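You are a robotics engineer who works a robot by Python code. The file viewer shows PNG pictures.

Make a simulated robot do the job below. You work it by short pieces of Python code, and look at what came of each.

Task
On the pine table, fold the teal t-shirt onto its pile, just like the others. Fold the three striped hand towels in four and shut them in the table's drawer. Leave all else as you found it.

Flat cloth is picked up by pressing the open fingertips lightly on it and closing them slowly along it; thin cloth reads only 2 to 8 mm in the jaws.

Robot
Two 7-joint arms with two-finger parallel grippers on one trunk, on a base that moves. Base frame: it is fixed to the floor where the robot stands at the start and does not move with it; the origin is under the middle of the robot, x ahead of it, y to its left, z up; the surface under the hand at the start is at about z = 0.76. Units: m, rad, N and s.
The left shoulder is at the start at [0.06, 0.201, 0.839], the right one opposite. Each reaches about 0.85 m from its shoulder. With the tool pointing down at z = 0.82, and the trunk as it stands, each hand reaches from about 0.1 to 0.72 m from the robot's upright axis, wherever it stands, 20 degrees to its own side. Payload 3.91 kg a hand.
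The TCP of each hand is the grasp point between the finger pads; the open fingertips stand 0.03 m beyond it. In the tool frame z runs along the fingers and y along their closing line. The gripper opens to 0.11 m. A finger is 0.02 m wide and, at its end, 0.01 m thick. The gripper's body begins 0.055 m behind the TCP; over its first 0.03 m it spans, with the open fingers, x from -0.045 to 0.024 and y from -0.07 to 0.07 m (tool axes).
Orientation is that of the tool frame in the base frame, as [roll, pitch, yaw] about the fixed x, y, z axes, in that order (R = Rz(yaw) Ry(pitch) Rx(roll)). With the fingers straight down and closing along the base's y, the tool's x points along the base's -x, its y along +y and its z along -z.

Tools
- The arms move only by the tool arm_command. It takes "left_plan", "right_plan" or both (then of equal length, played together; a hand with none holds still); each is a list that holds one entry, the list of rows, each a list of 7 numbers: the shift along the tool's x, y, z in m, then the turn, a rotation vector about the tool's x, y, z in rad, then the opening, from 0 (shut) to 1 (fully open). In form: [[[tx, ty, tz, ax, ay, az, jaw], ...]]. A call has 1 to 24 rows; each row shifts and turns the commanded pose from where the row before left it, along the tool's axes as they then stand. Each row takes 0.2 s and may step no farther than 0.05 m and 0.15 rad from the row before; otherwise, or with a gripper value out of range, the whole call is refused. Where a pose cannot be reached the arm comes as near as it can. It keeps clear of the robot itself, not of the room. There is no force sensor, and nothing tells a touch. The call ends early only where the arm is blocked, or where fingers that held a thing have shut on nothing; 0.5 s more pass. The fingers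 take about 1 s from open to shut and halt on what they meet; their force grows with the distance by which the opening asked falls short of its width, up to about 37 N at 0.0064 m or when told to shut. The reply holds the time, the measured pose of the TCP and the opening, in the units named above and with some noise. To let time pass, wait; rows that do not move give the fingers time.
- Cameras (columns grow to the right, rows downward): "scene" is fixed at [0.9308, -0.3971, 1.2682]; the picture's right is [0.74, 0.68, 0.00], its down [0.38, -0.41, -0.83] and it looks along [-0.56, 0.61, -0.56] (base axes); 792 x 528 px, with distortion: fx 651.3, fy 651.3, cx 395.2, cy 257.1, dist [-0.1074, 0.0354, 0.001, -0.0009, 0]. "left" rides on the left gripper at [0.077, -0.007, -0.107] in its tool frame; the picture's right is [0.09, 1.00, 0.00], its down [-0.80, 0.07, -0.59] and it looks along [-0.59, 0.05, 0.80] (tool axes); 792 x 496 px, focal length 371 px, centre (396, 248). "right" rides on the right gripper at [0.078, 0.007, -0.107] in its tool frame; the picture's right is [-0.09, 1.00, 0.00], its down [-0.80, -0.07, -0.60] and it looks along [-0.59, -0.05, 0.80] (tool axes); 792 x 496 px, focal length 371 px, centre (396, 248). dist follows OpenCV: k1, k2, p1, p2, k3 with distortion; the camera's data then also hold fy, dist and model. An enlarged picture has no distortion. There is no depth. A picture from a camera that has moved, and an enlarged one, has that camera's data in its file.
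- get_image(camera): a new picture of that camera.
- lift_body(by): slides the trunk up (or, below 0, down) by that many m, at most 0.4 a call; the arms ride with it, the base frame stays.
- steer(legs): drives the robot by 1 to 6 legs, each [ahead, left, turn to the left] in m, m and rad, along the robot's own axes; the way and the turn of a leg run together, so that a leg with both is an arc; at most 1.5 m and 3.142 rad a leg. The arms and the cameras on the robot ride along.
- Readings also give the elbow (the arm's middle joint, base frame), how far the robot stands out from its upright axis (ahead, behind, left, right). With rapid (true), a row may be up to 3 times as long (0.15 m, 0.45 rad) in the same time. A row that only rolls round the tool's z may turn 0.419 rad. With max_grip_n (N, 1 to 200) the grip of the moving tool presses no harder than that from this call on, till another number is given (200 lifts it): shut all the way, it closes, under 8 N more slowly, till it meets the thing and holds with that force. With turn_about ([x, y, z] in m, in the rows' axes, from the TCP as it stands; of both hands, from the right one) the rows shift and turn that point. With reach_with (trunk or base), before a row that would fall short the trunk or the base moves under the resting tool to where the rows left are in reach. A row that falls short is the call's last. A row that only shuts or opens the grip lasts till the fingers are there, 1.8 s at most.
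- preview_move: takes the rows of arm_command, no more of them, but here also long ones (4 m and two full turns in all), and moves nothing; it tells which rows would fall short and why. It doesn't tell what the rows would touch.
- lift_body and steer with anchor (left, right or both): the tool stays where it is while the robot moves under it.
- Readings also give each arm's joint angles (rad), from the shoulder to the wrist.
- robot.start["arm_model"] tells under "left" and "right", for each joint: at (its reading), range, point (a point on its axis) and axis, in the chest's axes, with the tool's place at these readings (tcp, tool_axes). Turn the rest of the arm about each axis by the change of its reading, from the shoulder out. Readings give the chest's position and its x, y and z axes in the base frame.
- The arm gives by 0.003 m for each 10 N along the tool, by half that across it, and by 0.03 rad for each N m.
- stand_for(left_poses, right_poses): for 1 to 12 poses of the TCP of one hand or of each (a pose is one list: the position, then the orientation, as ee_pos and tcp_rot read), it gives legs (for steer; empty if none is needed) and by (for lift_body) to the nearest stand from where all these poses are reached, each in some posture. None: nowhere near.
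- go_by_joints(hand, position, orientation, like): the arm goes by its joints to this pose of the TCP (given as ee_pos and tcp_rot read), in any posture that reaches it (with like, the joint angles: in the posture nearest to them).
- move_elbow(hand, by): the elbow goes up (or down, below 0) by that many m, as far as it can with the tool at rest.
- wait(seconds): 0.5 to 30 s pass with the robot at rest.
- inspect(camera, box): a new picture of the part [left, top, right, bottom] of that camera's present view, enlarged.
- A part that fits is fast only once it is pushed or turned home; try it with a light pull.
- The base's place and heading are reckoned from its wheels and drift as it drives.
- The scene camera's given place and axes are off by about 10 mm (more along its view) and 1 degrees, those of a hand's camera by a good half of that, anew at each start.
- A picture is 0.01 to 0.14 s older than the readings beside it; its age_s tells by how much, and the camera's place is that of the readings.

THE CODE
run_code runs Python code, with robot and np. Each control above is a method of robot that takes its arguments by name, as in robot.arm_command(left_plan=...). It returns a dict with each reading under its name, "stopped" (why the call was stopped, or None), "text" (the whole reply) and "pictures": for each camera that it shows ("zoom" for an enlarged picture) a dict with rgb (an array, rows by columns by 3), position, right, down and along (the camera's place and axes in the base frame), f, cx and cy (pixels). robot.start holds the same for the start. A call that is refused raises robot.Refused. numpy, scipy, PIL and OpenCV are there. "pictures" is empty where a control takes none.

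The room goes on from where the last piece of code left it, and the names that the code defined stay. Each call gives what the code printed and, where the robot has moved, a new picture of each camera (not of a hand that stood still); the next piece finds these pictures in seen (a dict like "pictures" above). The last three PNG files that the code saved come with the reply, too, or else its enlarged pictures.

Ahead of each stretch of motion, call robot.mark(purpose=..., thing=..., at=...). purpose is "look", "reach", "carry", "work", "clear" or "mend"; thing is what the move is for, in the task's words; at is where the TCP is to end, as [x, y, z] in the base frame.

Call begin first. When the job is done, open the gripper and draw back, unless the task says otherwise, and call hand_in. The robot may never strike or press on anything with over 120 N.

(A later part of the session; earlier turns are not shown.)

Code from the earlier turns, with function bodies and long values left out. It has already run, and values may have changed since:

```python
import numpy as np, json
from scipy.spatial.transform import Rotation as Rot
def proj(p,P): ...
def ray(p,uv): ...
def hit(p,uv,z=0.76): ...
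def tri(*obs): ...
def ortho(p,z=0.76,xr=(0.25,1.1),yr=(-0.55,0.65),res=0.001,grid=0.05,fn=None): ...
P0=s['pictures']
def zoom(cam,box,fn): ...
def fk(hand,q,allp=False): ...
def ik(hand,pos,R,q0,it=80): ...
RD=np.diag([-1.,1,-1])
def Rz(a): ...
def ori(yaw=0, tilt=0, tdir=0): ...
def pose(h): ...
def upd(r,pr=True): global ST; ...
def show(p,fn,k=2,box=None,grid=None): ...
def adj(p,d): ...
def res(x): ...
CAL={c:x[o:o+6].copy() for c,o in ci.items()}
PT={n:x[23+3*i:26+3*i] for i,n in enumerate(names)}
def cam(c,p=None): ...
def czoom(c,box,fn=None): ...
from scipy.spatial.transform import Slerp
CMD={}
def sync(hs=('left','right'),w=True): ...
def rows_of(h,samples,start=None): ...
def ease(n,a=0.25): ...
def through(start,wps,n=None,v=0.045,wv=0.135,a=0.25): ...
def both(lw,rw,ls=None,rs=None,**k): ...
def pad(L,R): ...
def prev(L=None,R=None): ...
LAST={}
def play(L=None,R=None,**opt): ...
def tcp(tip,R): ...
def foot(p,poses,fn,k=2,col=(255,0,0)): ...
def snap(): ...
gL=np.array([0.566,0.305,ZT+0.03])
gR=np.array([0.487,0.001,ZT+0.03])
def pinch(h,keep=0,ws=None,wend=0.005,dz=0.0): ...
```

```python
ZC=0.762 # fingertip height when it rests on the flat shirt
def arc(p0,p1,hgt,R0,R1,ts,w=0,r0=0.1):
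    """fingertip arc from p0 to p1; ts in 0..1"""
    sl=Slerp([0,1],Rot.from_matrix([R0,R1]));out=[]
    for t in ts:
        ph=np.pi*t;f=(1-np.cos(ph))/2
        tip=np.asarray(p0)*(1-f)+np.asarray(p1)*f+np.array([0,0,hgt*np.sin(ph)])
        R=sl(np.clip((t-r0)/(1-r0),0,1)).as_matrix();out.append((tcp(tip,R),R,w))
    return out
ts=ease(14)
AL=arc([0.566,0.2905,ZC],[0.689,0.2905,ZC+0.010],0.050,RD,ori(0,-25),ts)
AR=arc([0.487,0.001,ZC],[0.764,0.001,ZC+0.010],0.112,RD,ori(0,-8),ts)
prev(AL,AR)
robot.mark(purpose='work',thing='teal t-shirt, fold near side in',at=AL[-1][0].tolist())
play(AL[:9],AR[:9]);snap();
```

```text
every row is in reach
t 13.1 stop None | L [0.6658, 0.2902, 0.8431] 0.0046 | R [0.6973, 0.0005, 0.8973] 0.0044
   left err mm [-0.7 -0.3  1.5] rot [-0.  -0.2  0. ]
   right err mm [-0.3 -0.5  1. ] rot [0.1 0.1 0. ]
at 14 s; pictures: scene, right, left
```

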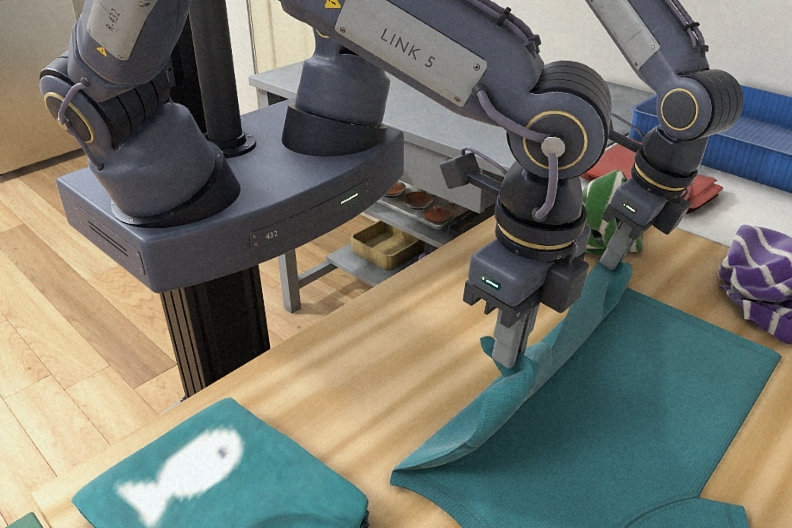

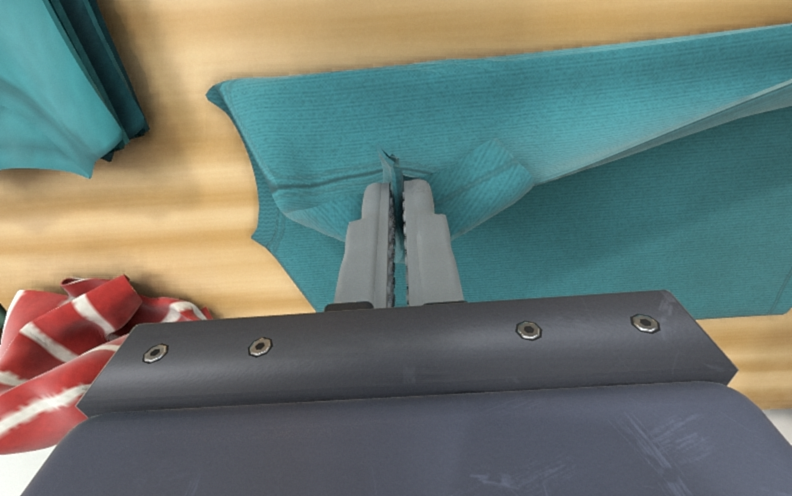

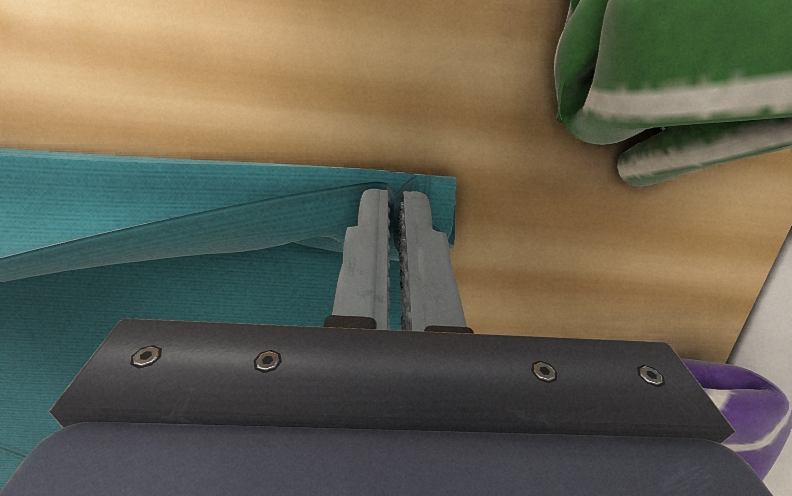

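```python
play(AL[9:],AR[9:]);snap();
kw=dict(z=0.762,xr=(0.55,0.95),yr=(-0.16,0.38),res=0.0005,grid=0.02)
ortho(LAST['scene'],fn='a.png',**kw);
```

```text
t 15.3 stop None | L [0.7016, 0.2904, 0.8003] 0.0046 | R [0.768, 0.0009, 0.8032] 0.0046
   left err mm [-0.1 -0.1  1.1] rot [ 0.1  0.1 -0.1]
   right err mm [-0.2 -0.1  1.5] rot [-0.1 -0.2 -0. ]
at 15 s; pictures: scene, right, left, a.png
```

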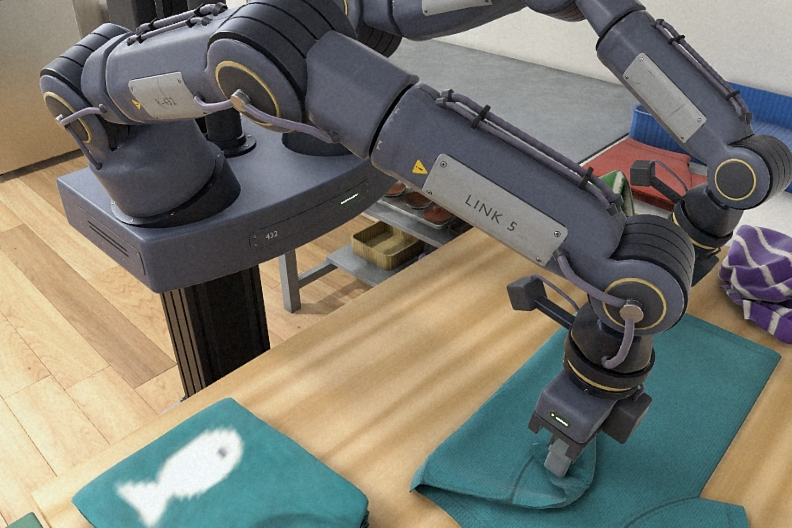

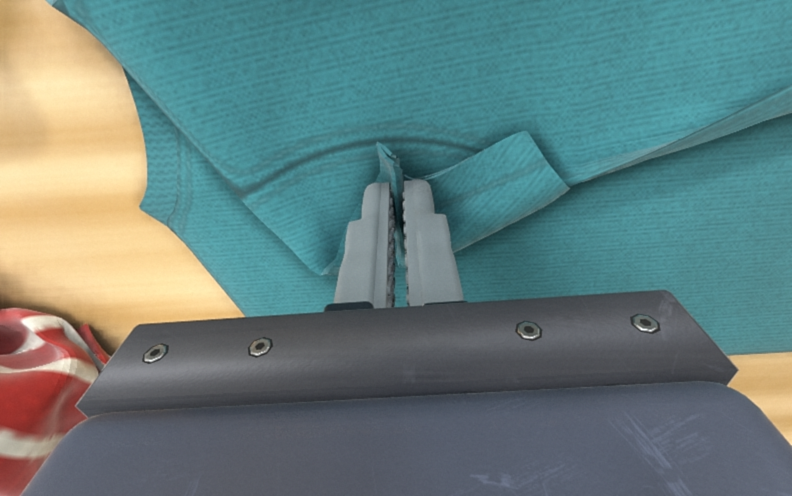

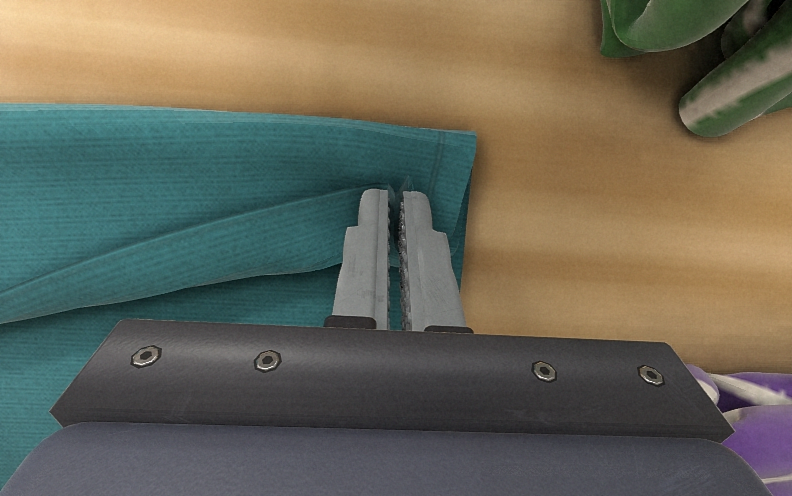

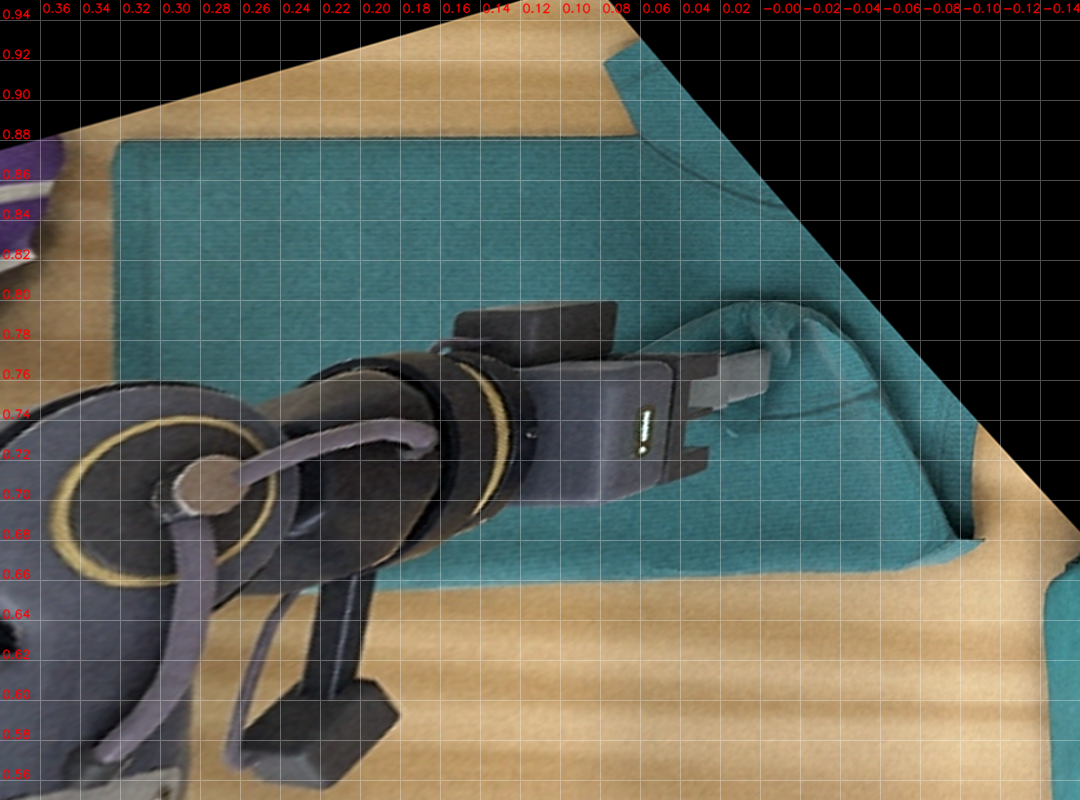

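```python
S=LAST['scene']
show(S,'a.png',3,(40,150,420,420),20)
for uv in[(0,104),(200,110),(400,124),(477,131)]:print('fold L',hit(LAST['left'],uv,0.764))
def hl(uv):
    o,d=ray(S,uv);return o[:2],d[:2]/np.linalg.norm(d[:2])
for a in(0.05,0.06,0.07,0.08,0.09):
    out=[]
    for uv,sy in(((183,292),-1),((258,266),1),((160,294),-1)):
        o,d=hl(uv);t=(0.101+sy*a-o[1])/d[1];out.append(round(o[0]+t*d[0]-0.133,3))
    print(a,out)
S0=adj(P0['scene'],CAL['scene'])
# chest plate corners, seen before and after the move (0.135,0.102,0.2)
S0m=dict(S0);S0m['position']=S0['position']+np.array([0.1354,0.1026,0.2])
for n,a,b in(('FRtop',(67,357),(146,242)),('FRbot',(77,395),(158,292)),('FLtop',(310,235),(403,133)),('FLbot',(312,270),(403,178)),('432',(176,343),(272,235)),('light',(251,304),(349,197))):
    X,e=tri((S0m,a),(S,b));print(n,X-[0.133,0.101,0],e)
```

```text
fold L [0.6575 0.1331 0.764 ]
fold L [0.6537 0.2097 0.764 ]
fold L [0.6528 0.291  0.764 ]
fold L [0.6531 0.3238 0.764 ]
0.05 [np.float64(-0.185), np.float64(-0.066), np.float64(-0.297)]
0.06 [np.float64(-0.163), np.float64(-0.082), np.float64(-0.272)]
0.07 [np.float64(-0.141), np.float64(-0.098), np.float64(-0.247)]
0.08 [np.float64(-0.118), np.float64(-0.114), np.float64(-0.223)]
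0.09 [np.float64(-0.096), np.float64(-0.13), np.float64(-0.198)]
FRtop [ 0.1253 -0.2214  0.8588] [0.0011, 0.0011]
FRbot [ 0.1372 -0.2285  0.7953] [0.0011, 0.0011]
FLtop [0.1315 0.2298 0.8624] [0.0009, 0.0009]
FLbot [0.1267 0.2325 0.7811] [0.0012, 0.0012]
432 [ 0.1867 -0.0824  0.8333] [0.0013, 0.0013]
light [0.1925 0.0512 0.8372] [0.0006, 0.0006]
at 15 s; pictures: a.png
```

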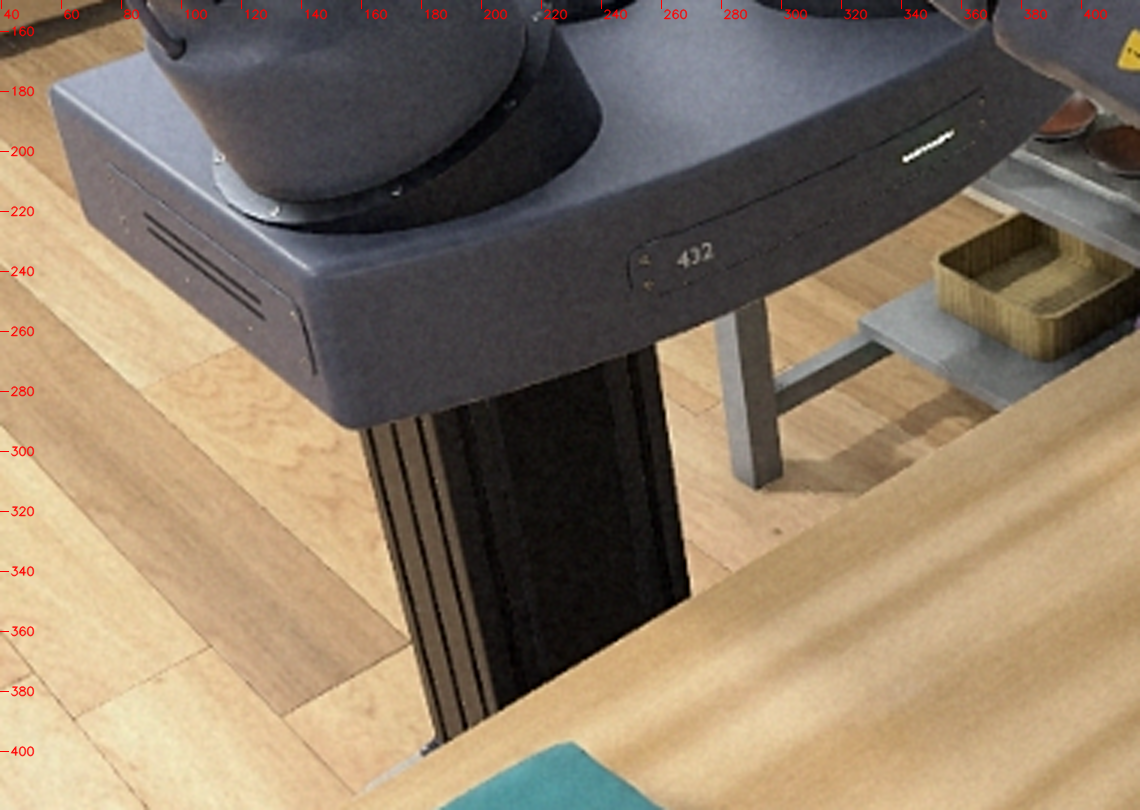

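```python
robot.mark(purpose='work',thing='teal t-shirt, step in to finish the fold',at=CMD['right'][0].tolist())
r=upd(robot.lift_body(by=0.06,anchor='both'))
r=upd(robot.steer(legs=[[0.165,0,0]],anchor='both'));print(r['text'])
snap();
```

```text
t 16.9 stop None | L [0.7013, 0.2907, 0.8007] 0.0046 | R [0.7678, 0.0006, 0.8027] 0.0046
t 20.9 stop None | L [0.7024, 0.2897, 0.801] 0.0046 | R [0.7676, -0.0003, 0.8031] 0.0046
time: 20.9
left_ee_pos: [0.7024, 0.2897, 0.801]
left_tcp_rot: [3.14, -0.436, 3.138]
left_gripper_width: 0.0046
left_joint angles: [-0.012, 1.035, -0.098, 1.655, -0.33, 0.918, 0.283]
left_elbow: [0.651, 0.358, 1.26]
right_ee_pos: [0.7676, -0.0003, 0.8031]
right_tcp_rot: [3.136, -0.141, 3.14]
right_gripper_width: 0.0046
right_joint angles: [-0.161, 1.077, -0.026, 1.595, -0.456, 0.717, 0.555]
right_elbow: [0.653, -0.11, 1.264]
trunk travel left (down, up): [-0.541, 0.049]
robot x, y, heading: [0.3007, 0.1055, -0.007]
stands out: [0.55, 0.29, 0.32, 0.29]
chest position: [0.3025, 0.102, 1.0968]
chest axes: [[1.0, -0.0018, -0.0027], [0.0018, 1.0, -0.0002], [0.0027, 0.0002, 1.0]]
at 21 s; pictures: scene
```

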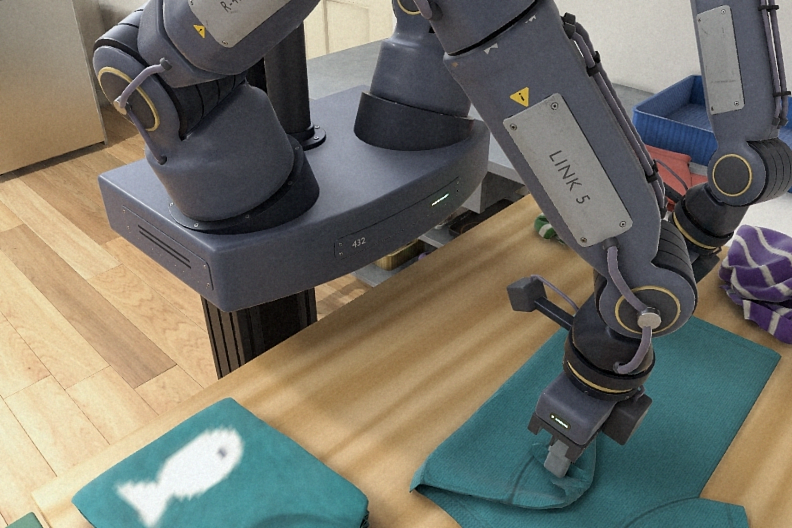

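```python
sync(w=False)
RL=ori(0,-55);RR=ori(0,-52)
L,R=both([(tcp([0.645,0.2905,0.784],RL),RL,0)],[(tcp([0.712,0.001,0.790],RR),RR,0)],v=0.02,wv=0.11)
prev(L,R)
robot.mark(purpose='work',thing='teal t-shirt, fold near side in',at=L[-1][0].tolist())
play(L,R);snap()
kw=dict(z=0.762,xr=(0.55,0.95),yr=(-0.16,0.38),res=0.0005,grid=0.02)
ortho(LAST['scene'],fn='a.png',**kw);ortho(LAST['left'],fn='b.png',**kw);ortho(LAST['right'],fn='c.png',**kw);
```

```text
every row is in reach
t 23.3 stop None | L [0.6698, 0.2902, 0.8012] 0.0046 | R [0.7353, 0.0008, 0.8083] 0.0044
   left err mm [ 0.2 -0.3 -0. ] rot [ 0.1  0.  -0.2]
   right err mm [-0.3 -0.2 -0.2] rot [ 0.1 -0.1 -0.2]
at 24 s; pictures: scene, right, left, a.png, b.png, c.png
```

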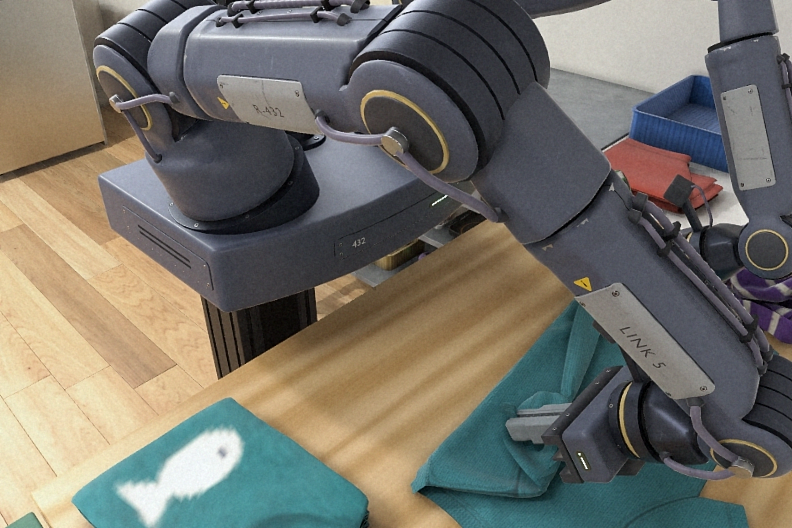

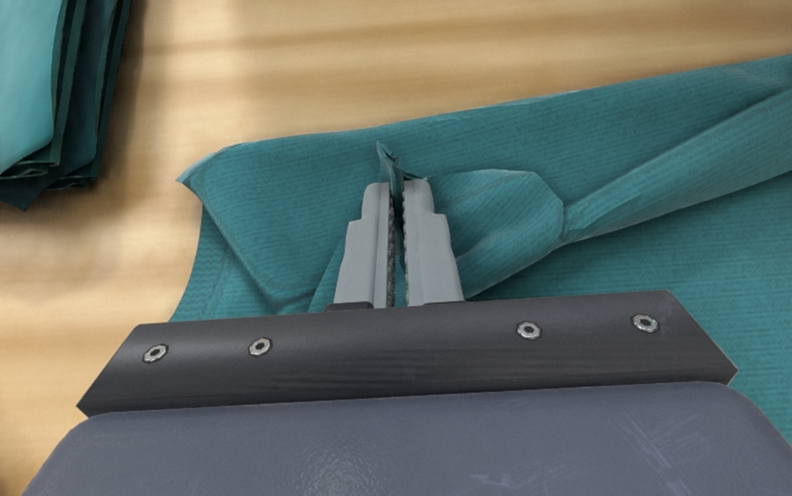

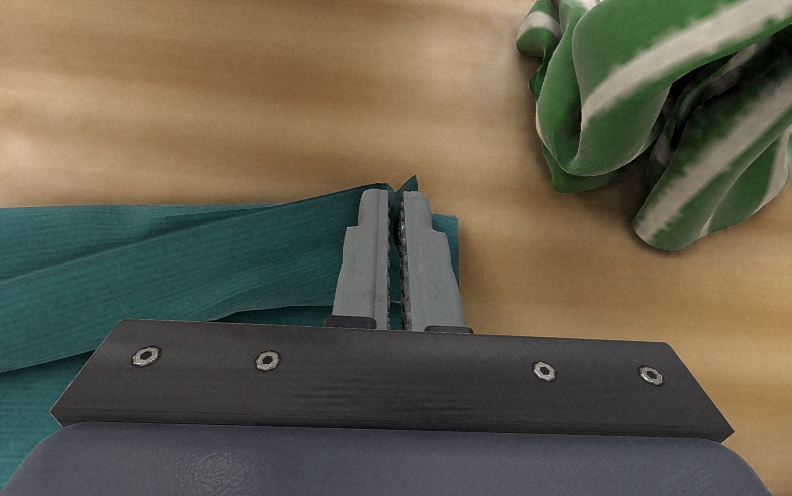

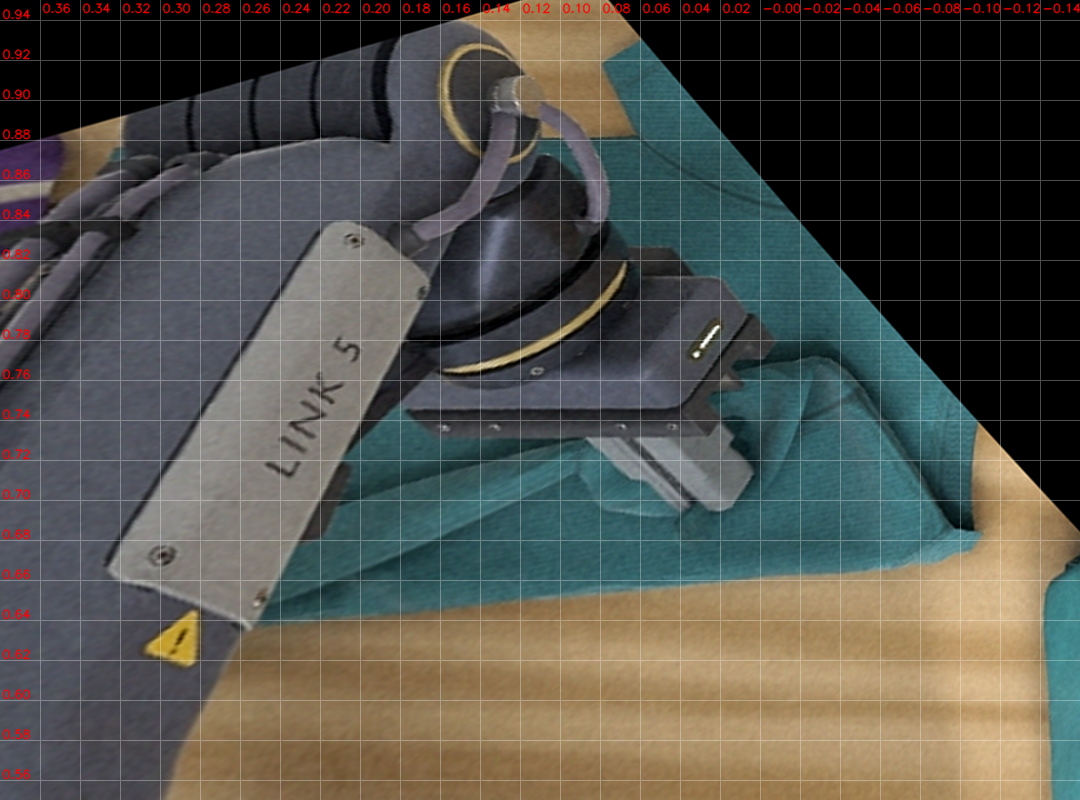

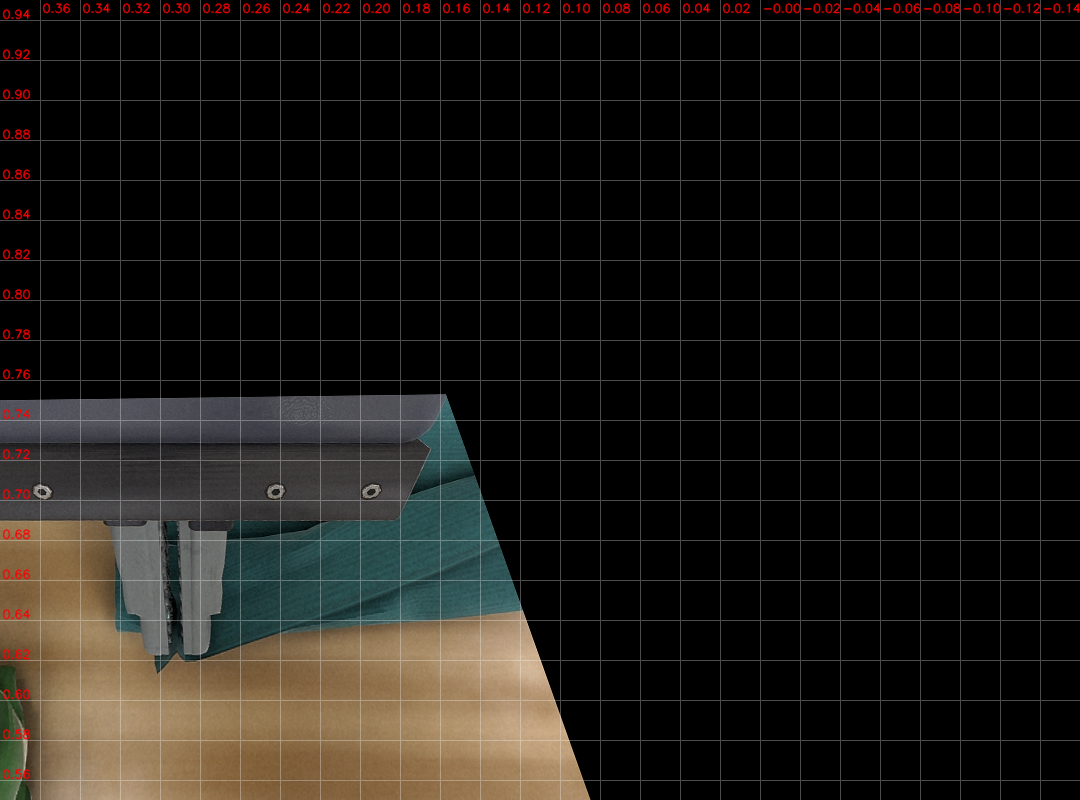

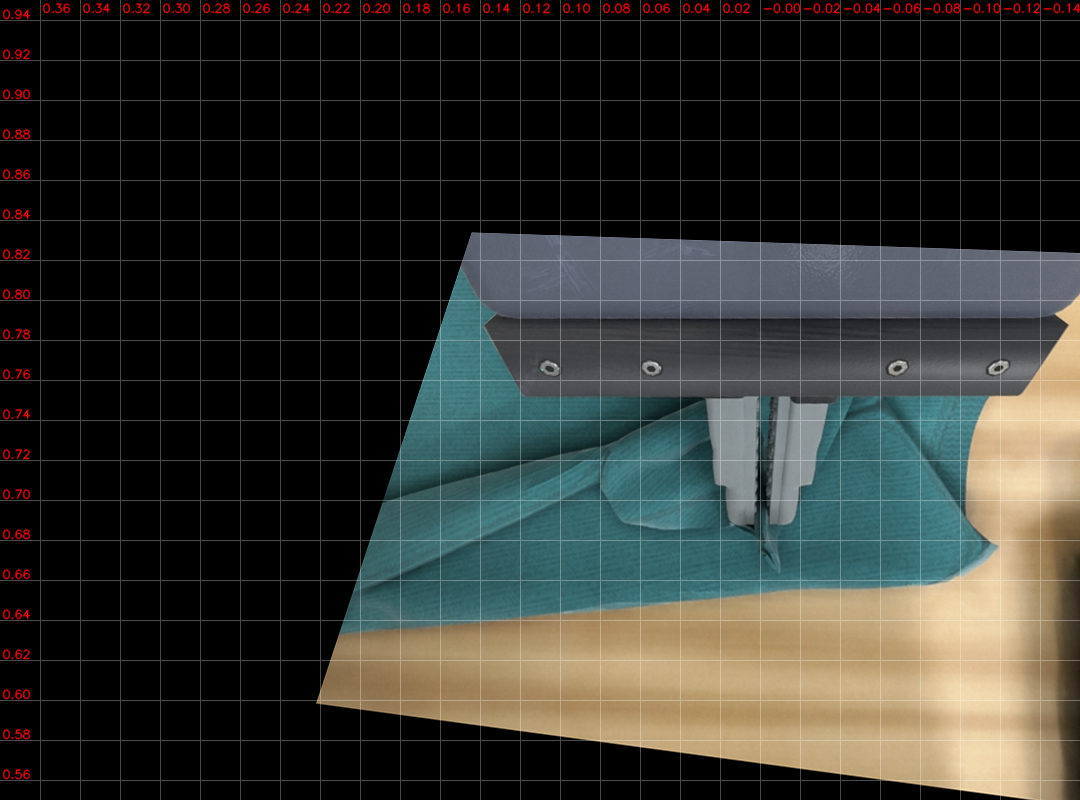

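```python
RL=ori(0,-55);RR=ori(0,-58)
def E2(x,y,h,R,e=0.035): # pose from the place of the pinch ridge's end
    return (tcp(np.array([x,y,ZC+h])+e*R[:,0],R),R,0)
L,R=both([E2(0.645,0.2905,0.035,RL),E2(0.625,0.2905,0.040,RL),E2(0.612,0.2905,0.022,RL)],[E2(0.69,0.001,0.105,RR),E2(0.635,0.001,0.125,RR),E2(0.605,0.001,0.088,RR)],v=0.035)
prev(L,R)
robot.mark(purpose='mend',thing='teal t-shirt, reset the near fold line',at=R[-1][0].tolist())
play(L,R);snap()
ortho(LAST['scene'],fn='a.png',**kw);ortho(LAST['right'],fn='c.png',**kw);
```

```text
every row is in reach
t 25.6 stop None | L [0.6162, 0.2907, 0.83] 0.0046 | R [0.6115, 0.0011, 0.896] 0.0044
   left err mm [-0.3  0.2  0.1] rot [ 0.2  0.  -0.3]
   right err mm [-0.4  0.1  0.4] rot [-0. -0. -0.]
at 26 s; pictures: scene, right, left, a.png, c.png
```

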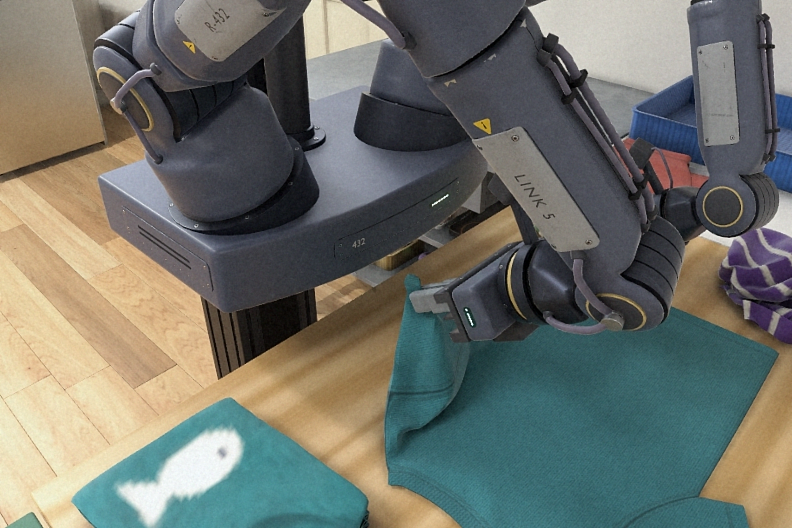

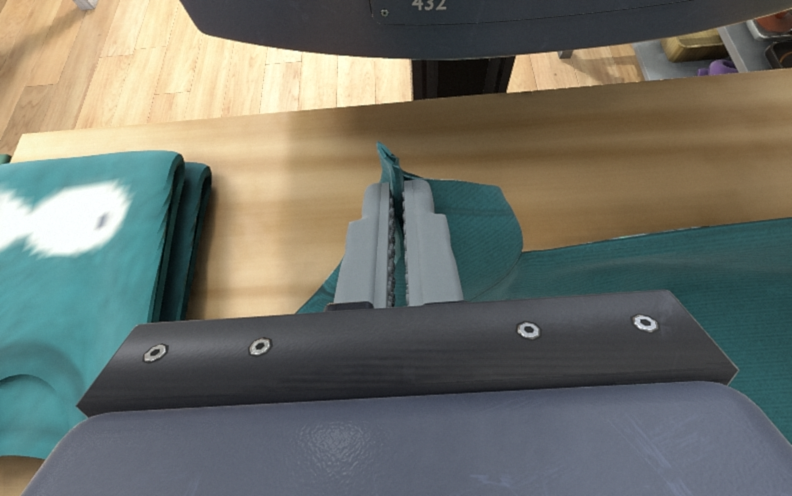

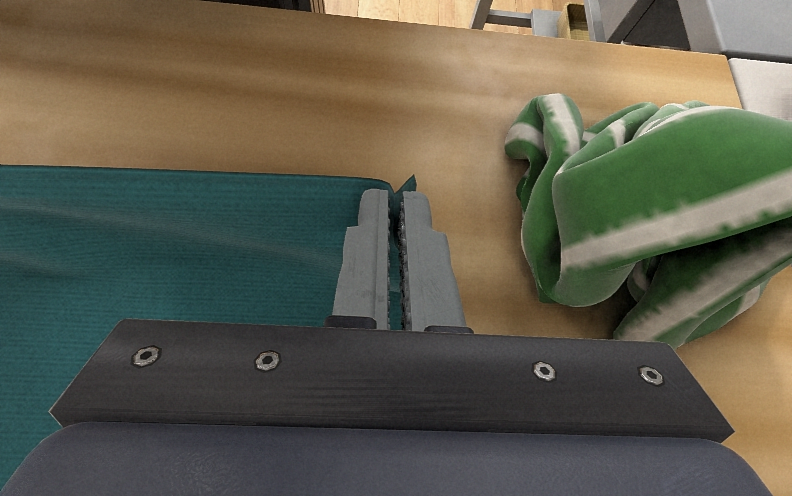

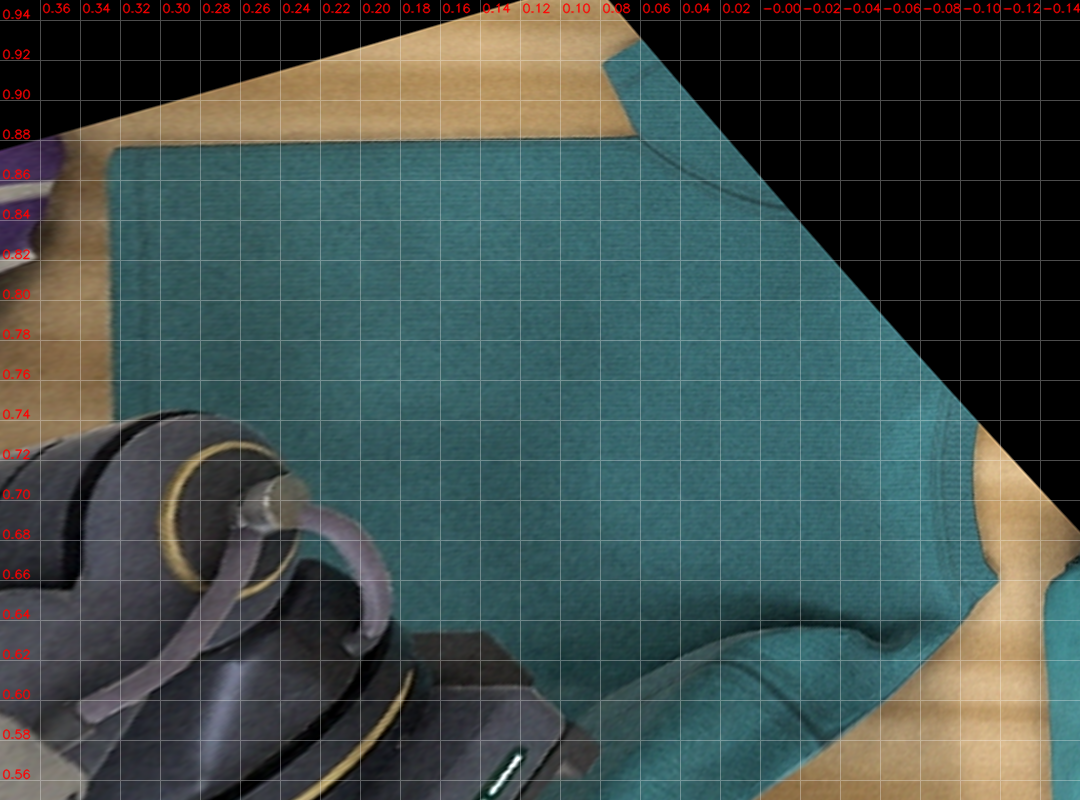

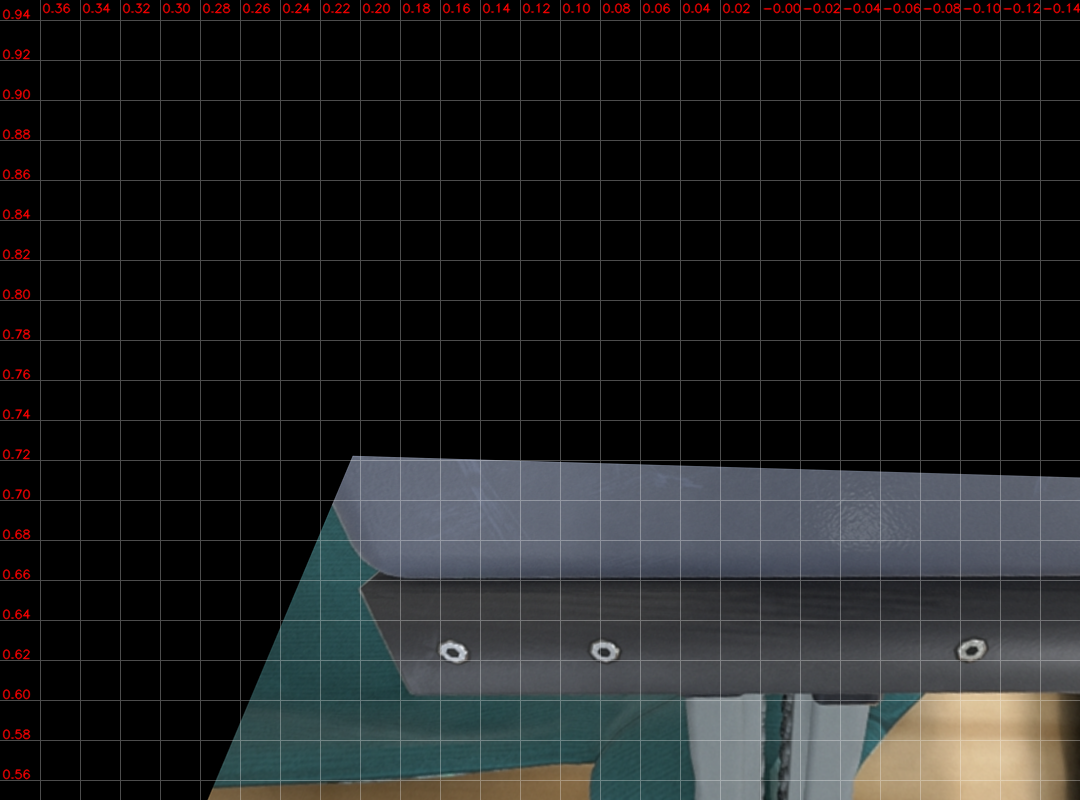

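```python
L,R=both([E2(0.600,0.2905,0.010,RL),E2(0.612,0.2905,0.014,RL),E2(0.635,0.2905,0.014,RL),E2(0.652,0.2905,0.004,RL)],[E2(0.578,0.001,0.040,RR),E2(0.62,0.001,0.042,RR),E2(0.685,0.001,0.032,RR),E2(0.722,0.001,0.008,RR)],v=0.025)
prev(L,R)
robot.mark(purpose='work',thing='teal t-shirt, fold near side in',at=R[-1][0].tolist())
play(L,R);snap()
ortho(LAST['scene'],fn='a.png',**kw);ortho(LAST['left'],fn='b.png',**kw);ortho(LAST['right'],fn='c.png',**kw);
```

```text
every row is in reach
t 28.3 stop None | L [0.6567, 0.2903, 0.8121] 0.0046 | R [0.7288, 0.0011, 0.8153] 0.0044
   left err mm [ 0.2 -0.2  0.2] rot [ 0.1  0.  -0.2]
   right err mm [-0.1  0.1 -0.3] rot [-0.   0.1 -0.1]
at 28 s; pictures: scene, right, left, a.png, b.png, c.png
```

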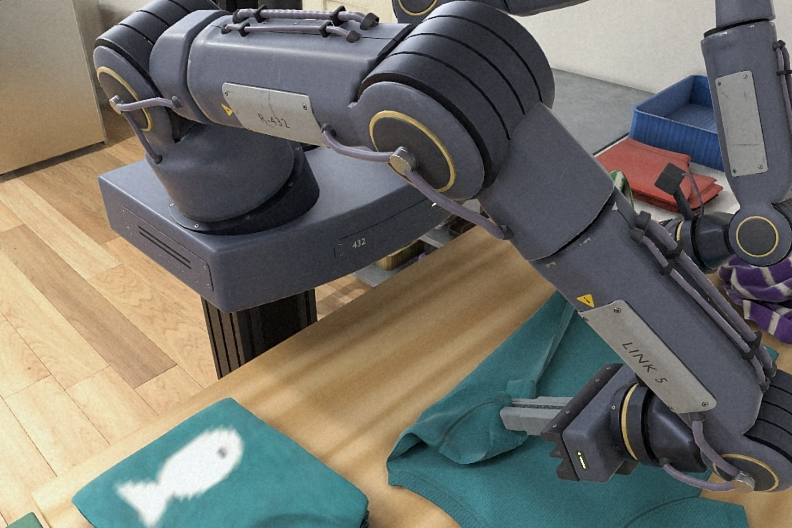

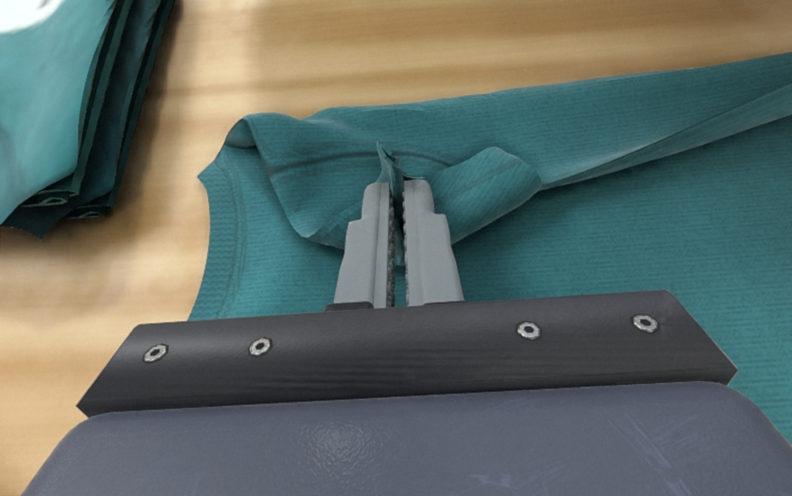

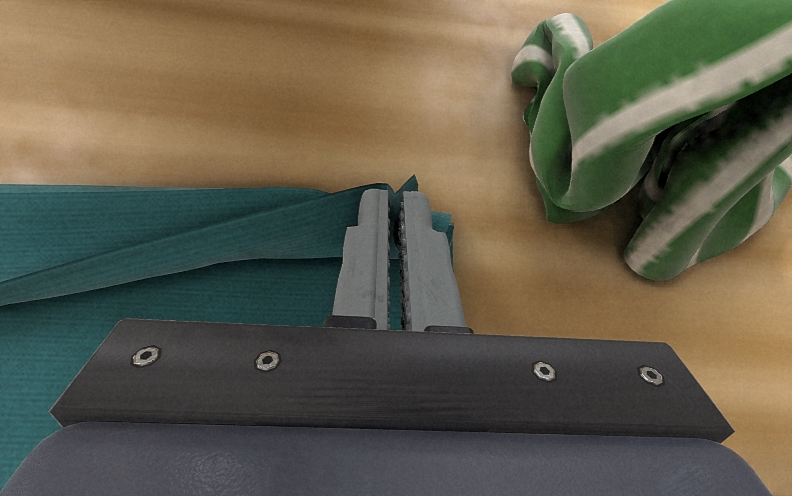

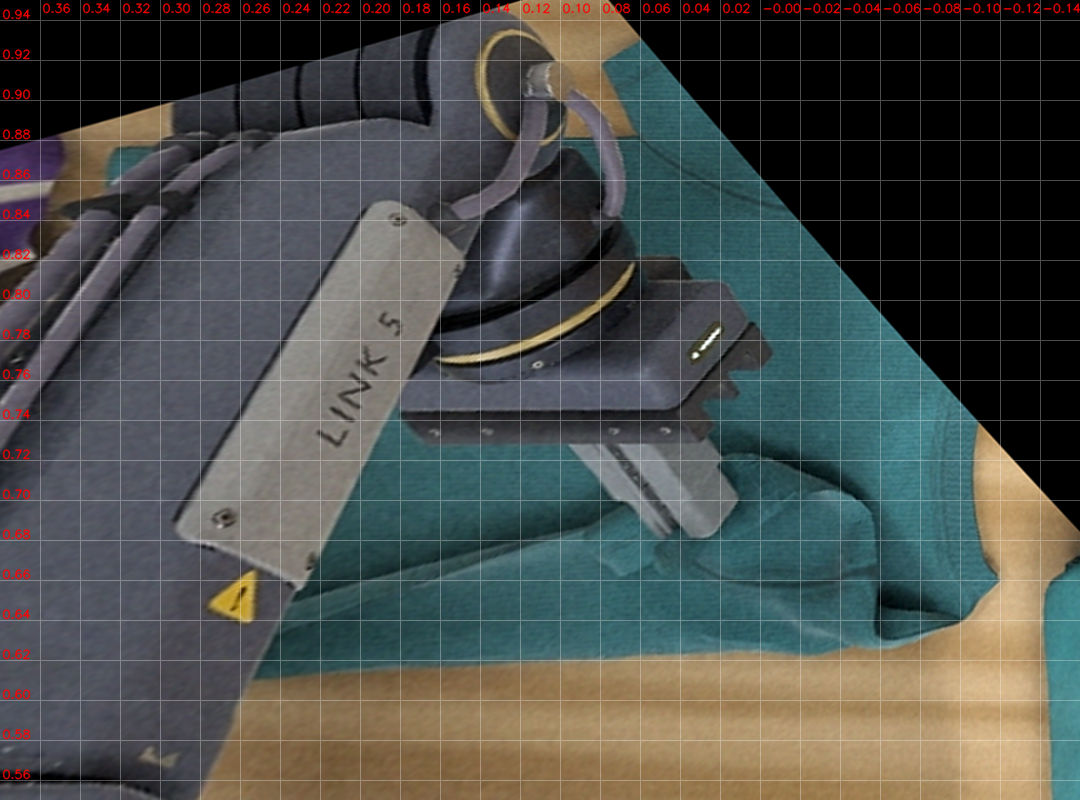

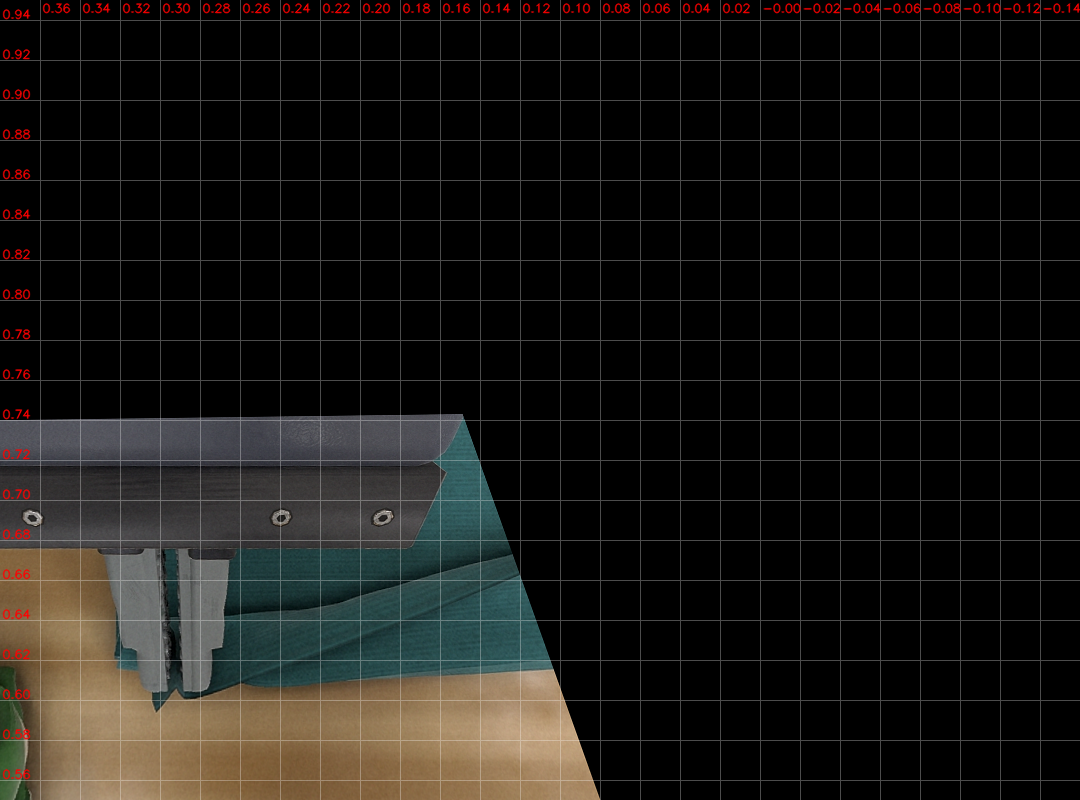

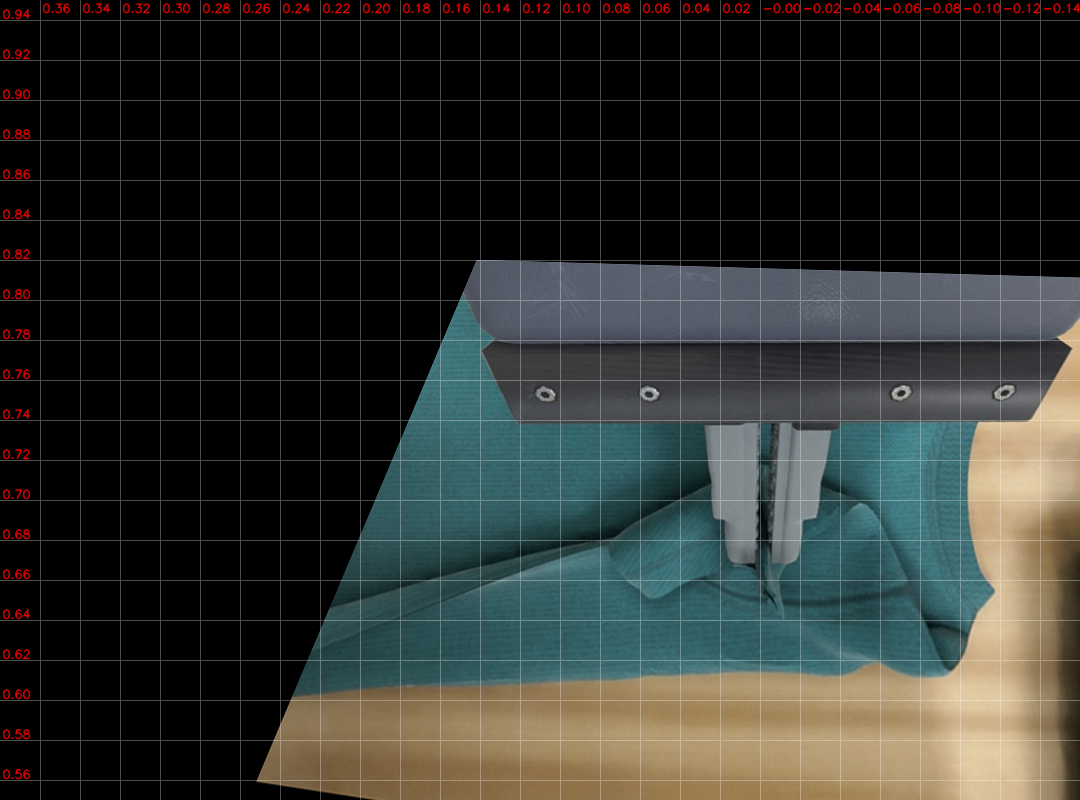

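```python
L,R=both([E2(0.674,0.2905,0.002,RL)],[E2(0.739,0.001,0.004,RR)],n=2)
L+=[(L[-1][0],RL,0.022)];R+=[(R[-1][0],RR,0.022)]
play(L,R)
robot.mark(purpose='clear',thing='teal t-shirt, near side',at=[0.80,0.0,0.9])
L,R=both([(CMD['left'][0]+[0.045,0,0.02],RL,0.03),([0.76,0.275,0.90],ori(-15,-25),0.034)],[(CMD['right'][0]+[0.035,0,0.02],ori(0,-52),0.03),([0.81,0.0,0.90],ori(15,-25),0.034)])
prev(L,R);play(L,R);snap()
ortho(LAST['scene'],fn='a.png',**kw);
```

```text
t 29.6 stop None | L [0.6778, 0.2905, 0.8099] 0.0216 | R [0.7456, 0.0014, 0.8115] 0.0224
   left err mm [-0.7  0.   0. ] rot [ 0.2  0.  -0.3]
   right err mm [-0.3  0.4 -0.1] rot [-0.   0.1 -0. ]
every row is in reach
t 31.9 stop None | L [0.7596, 0.2752, 0.9005] 0.0336 | R [0.8098, 0.0005, 0.8997] 0.0346
   left err mm [-0.4  0.2  0.5] rot [0.  0.1 0.1]
   right err mm [-0.2  0.5 -0.3] rot [-0.1 -0.1  0.2]
at 32 s; pictures: scene, right, left, a.png
```

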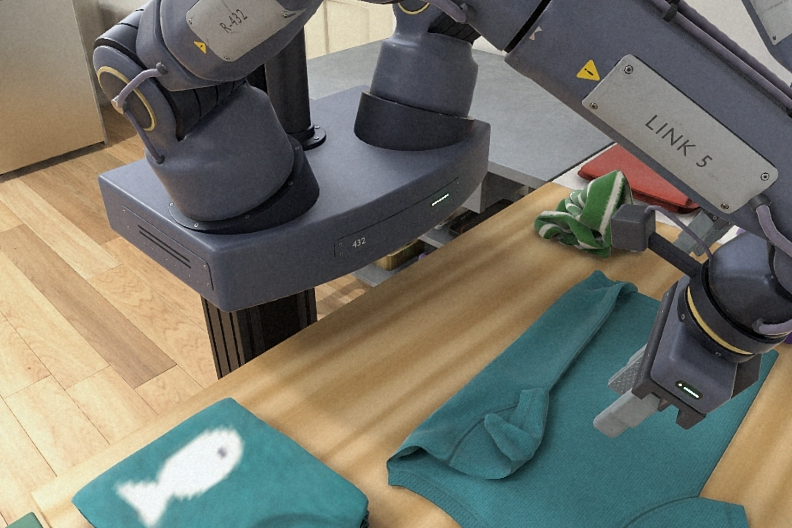

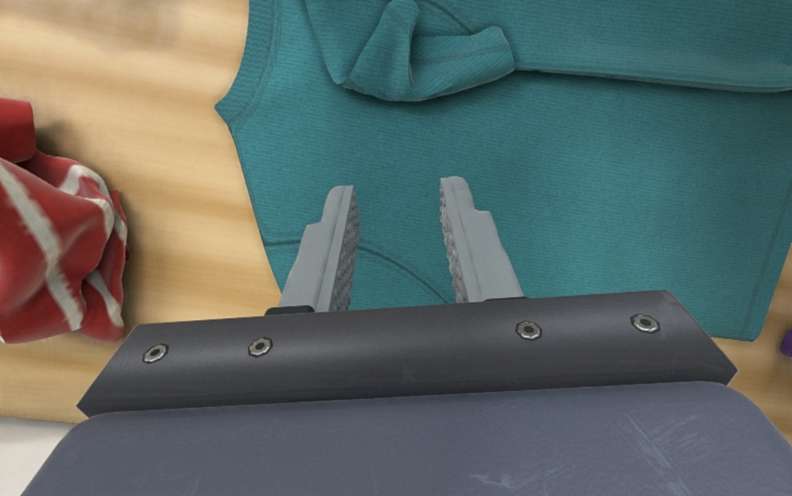

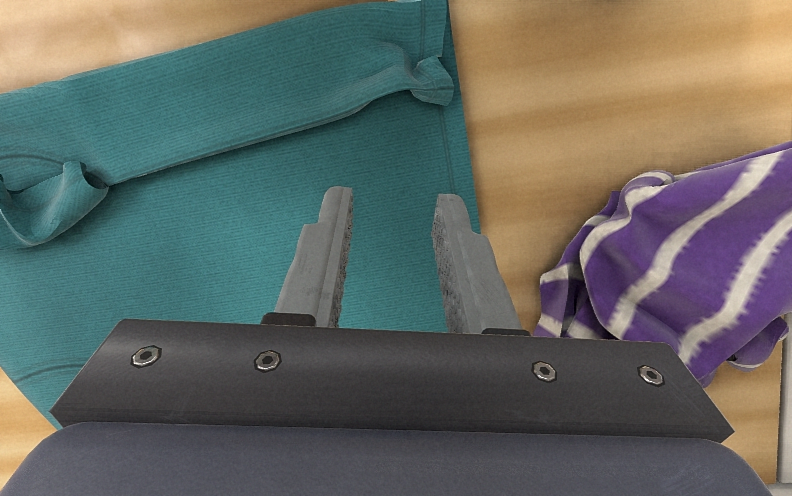

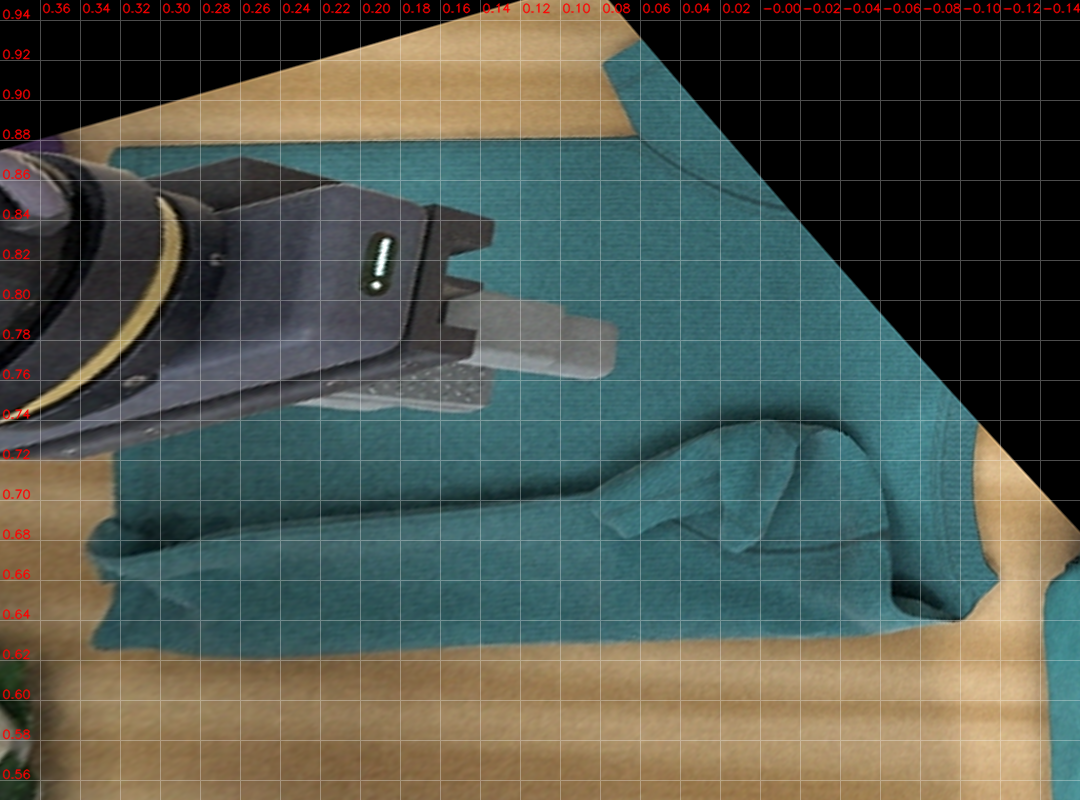

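```python
PD=dict(LAST)
za=czoom('scene',[380,370,580,500],'a.png');zb=czoom('right',[290,0,550,130],'b.png');zc=czoom('left',[330,0,520,130],'c.png')
```

```text
at 32 s; pictures: a.png, b.png, c.png
```

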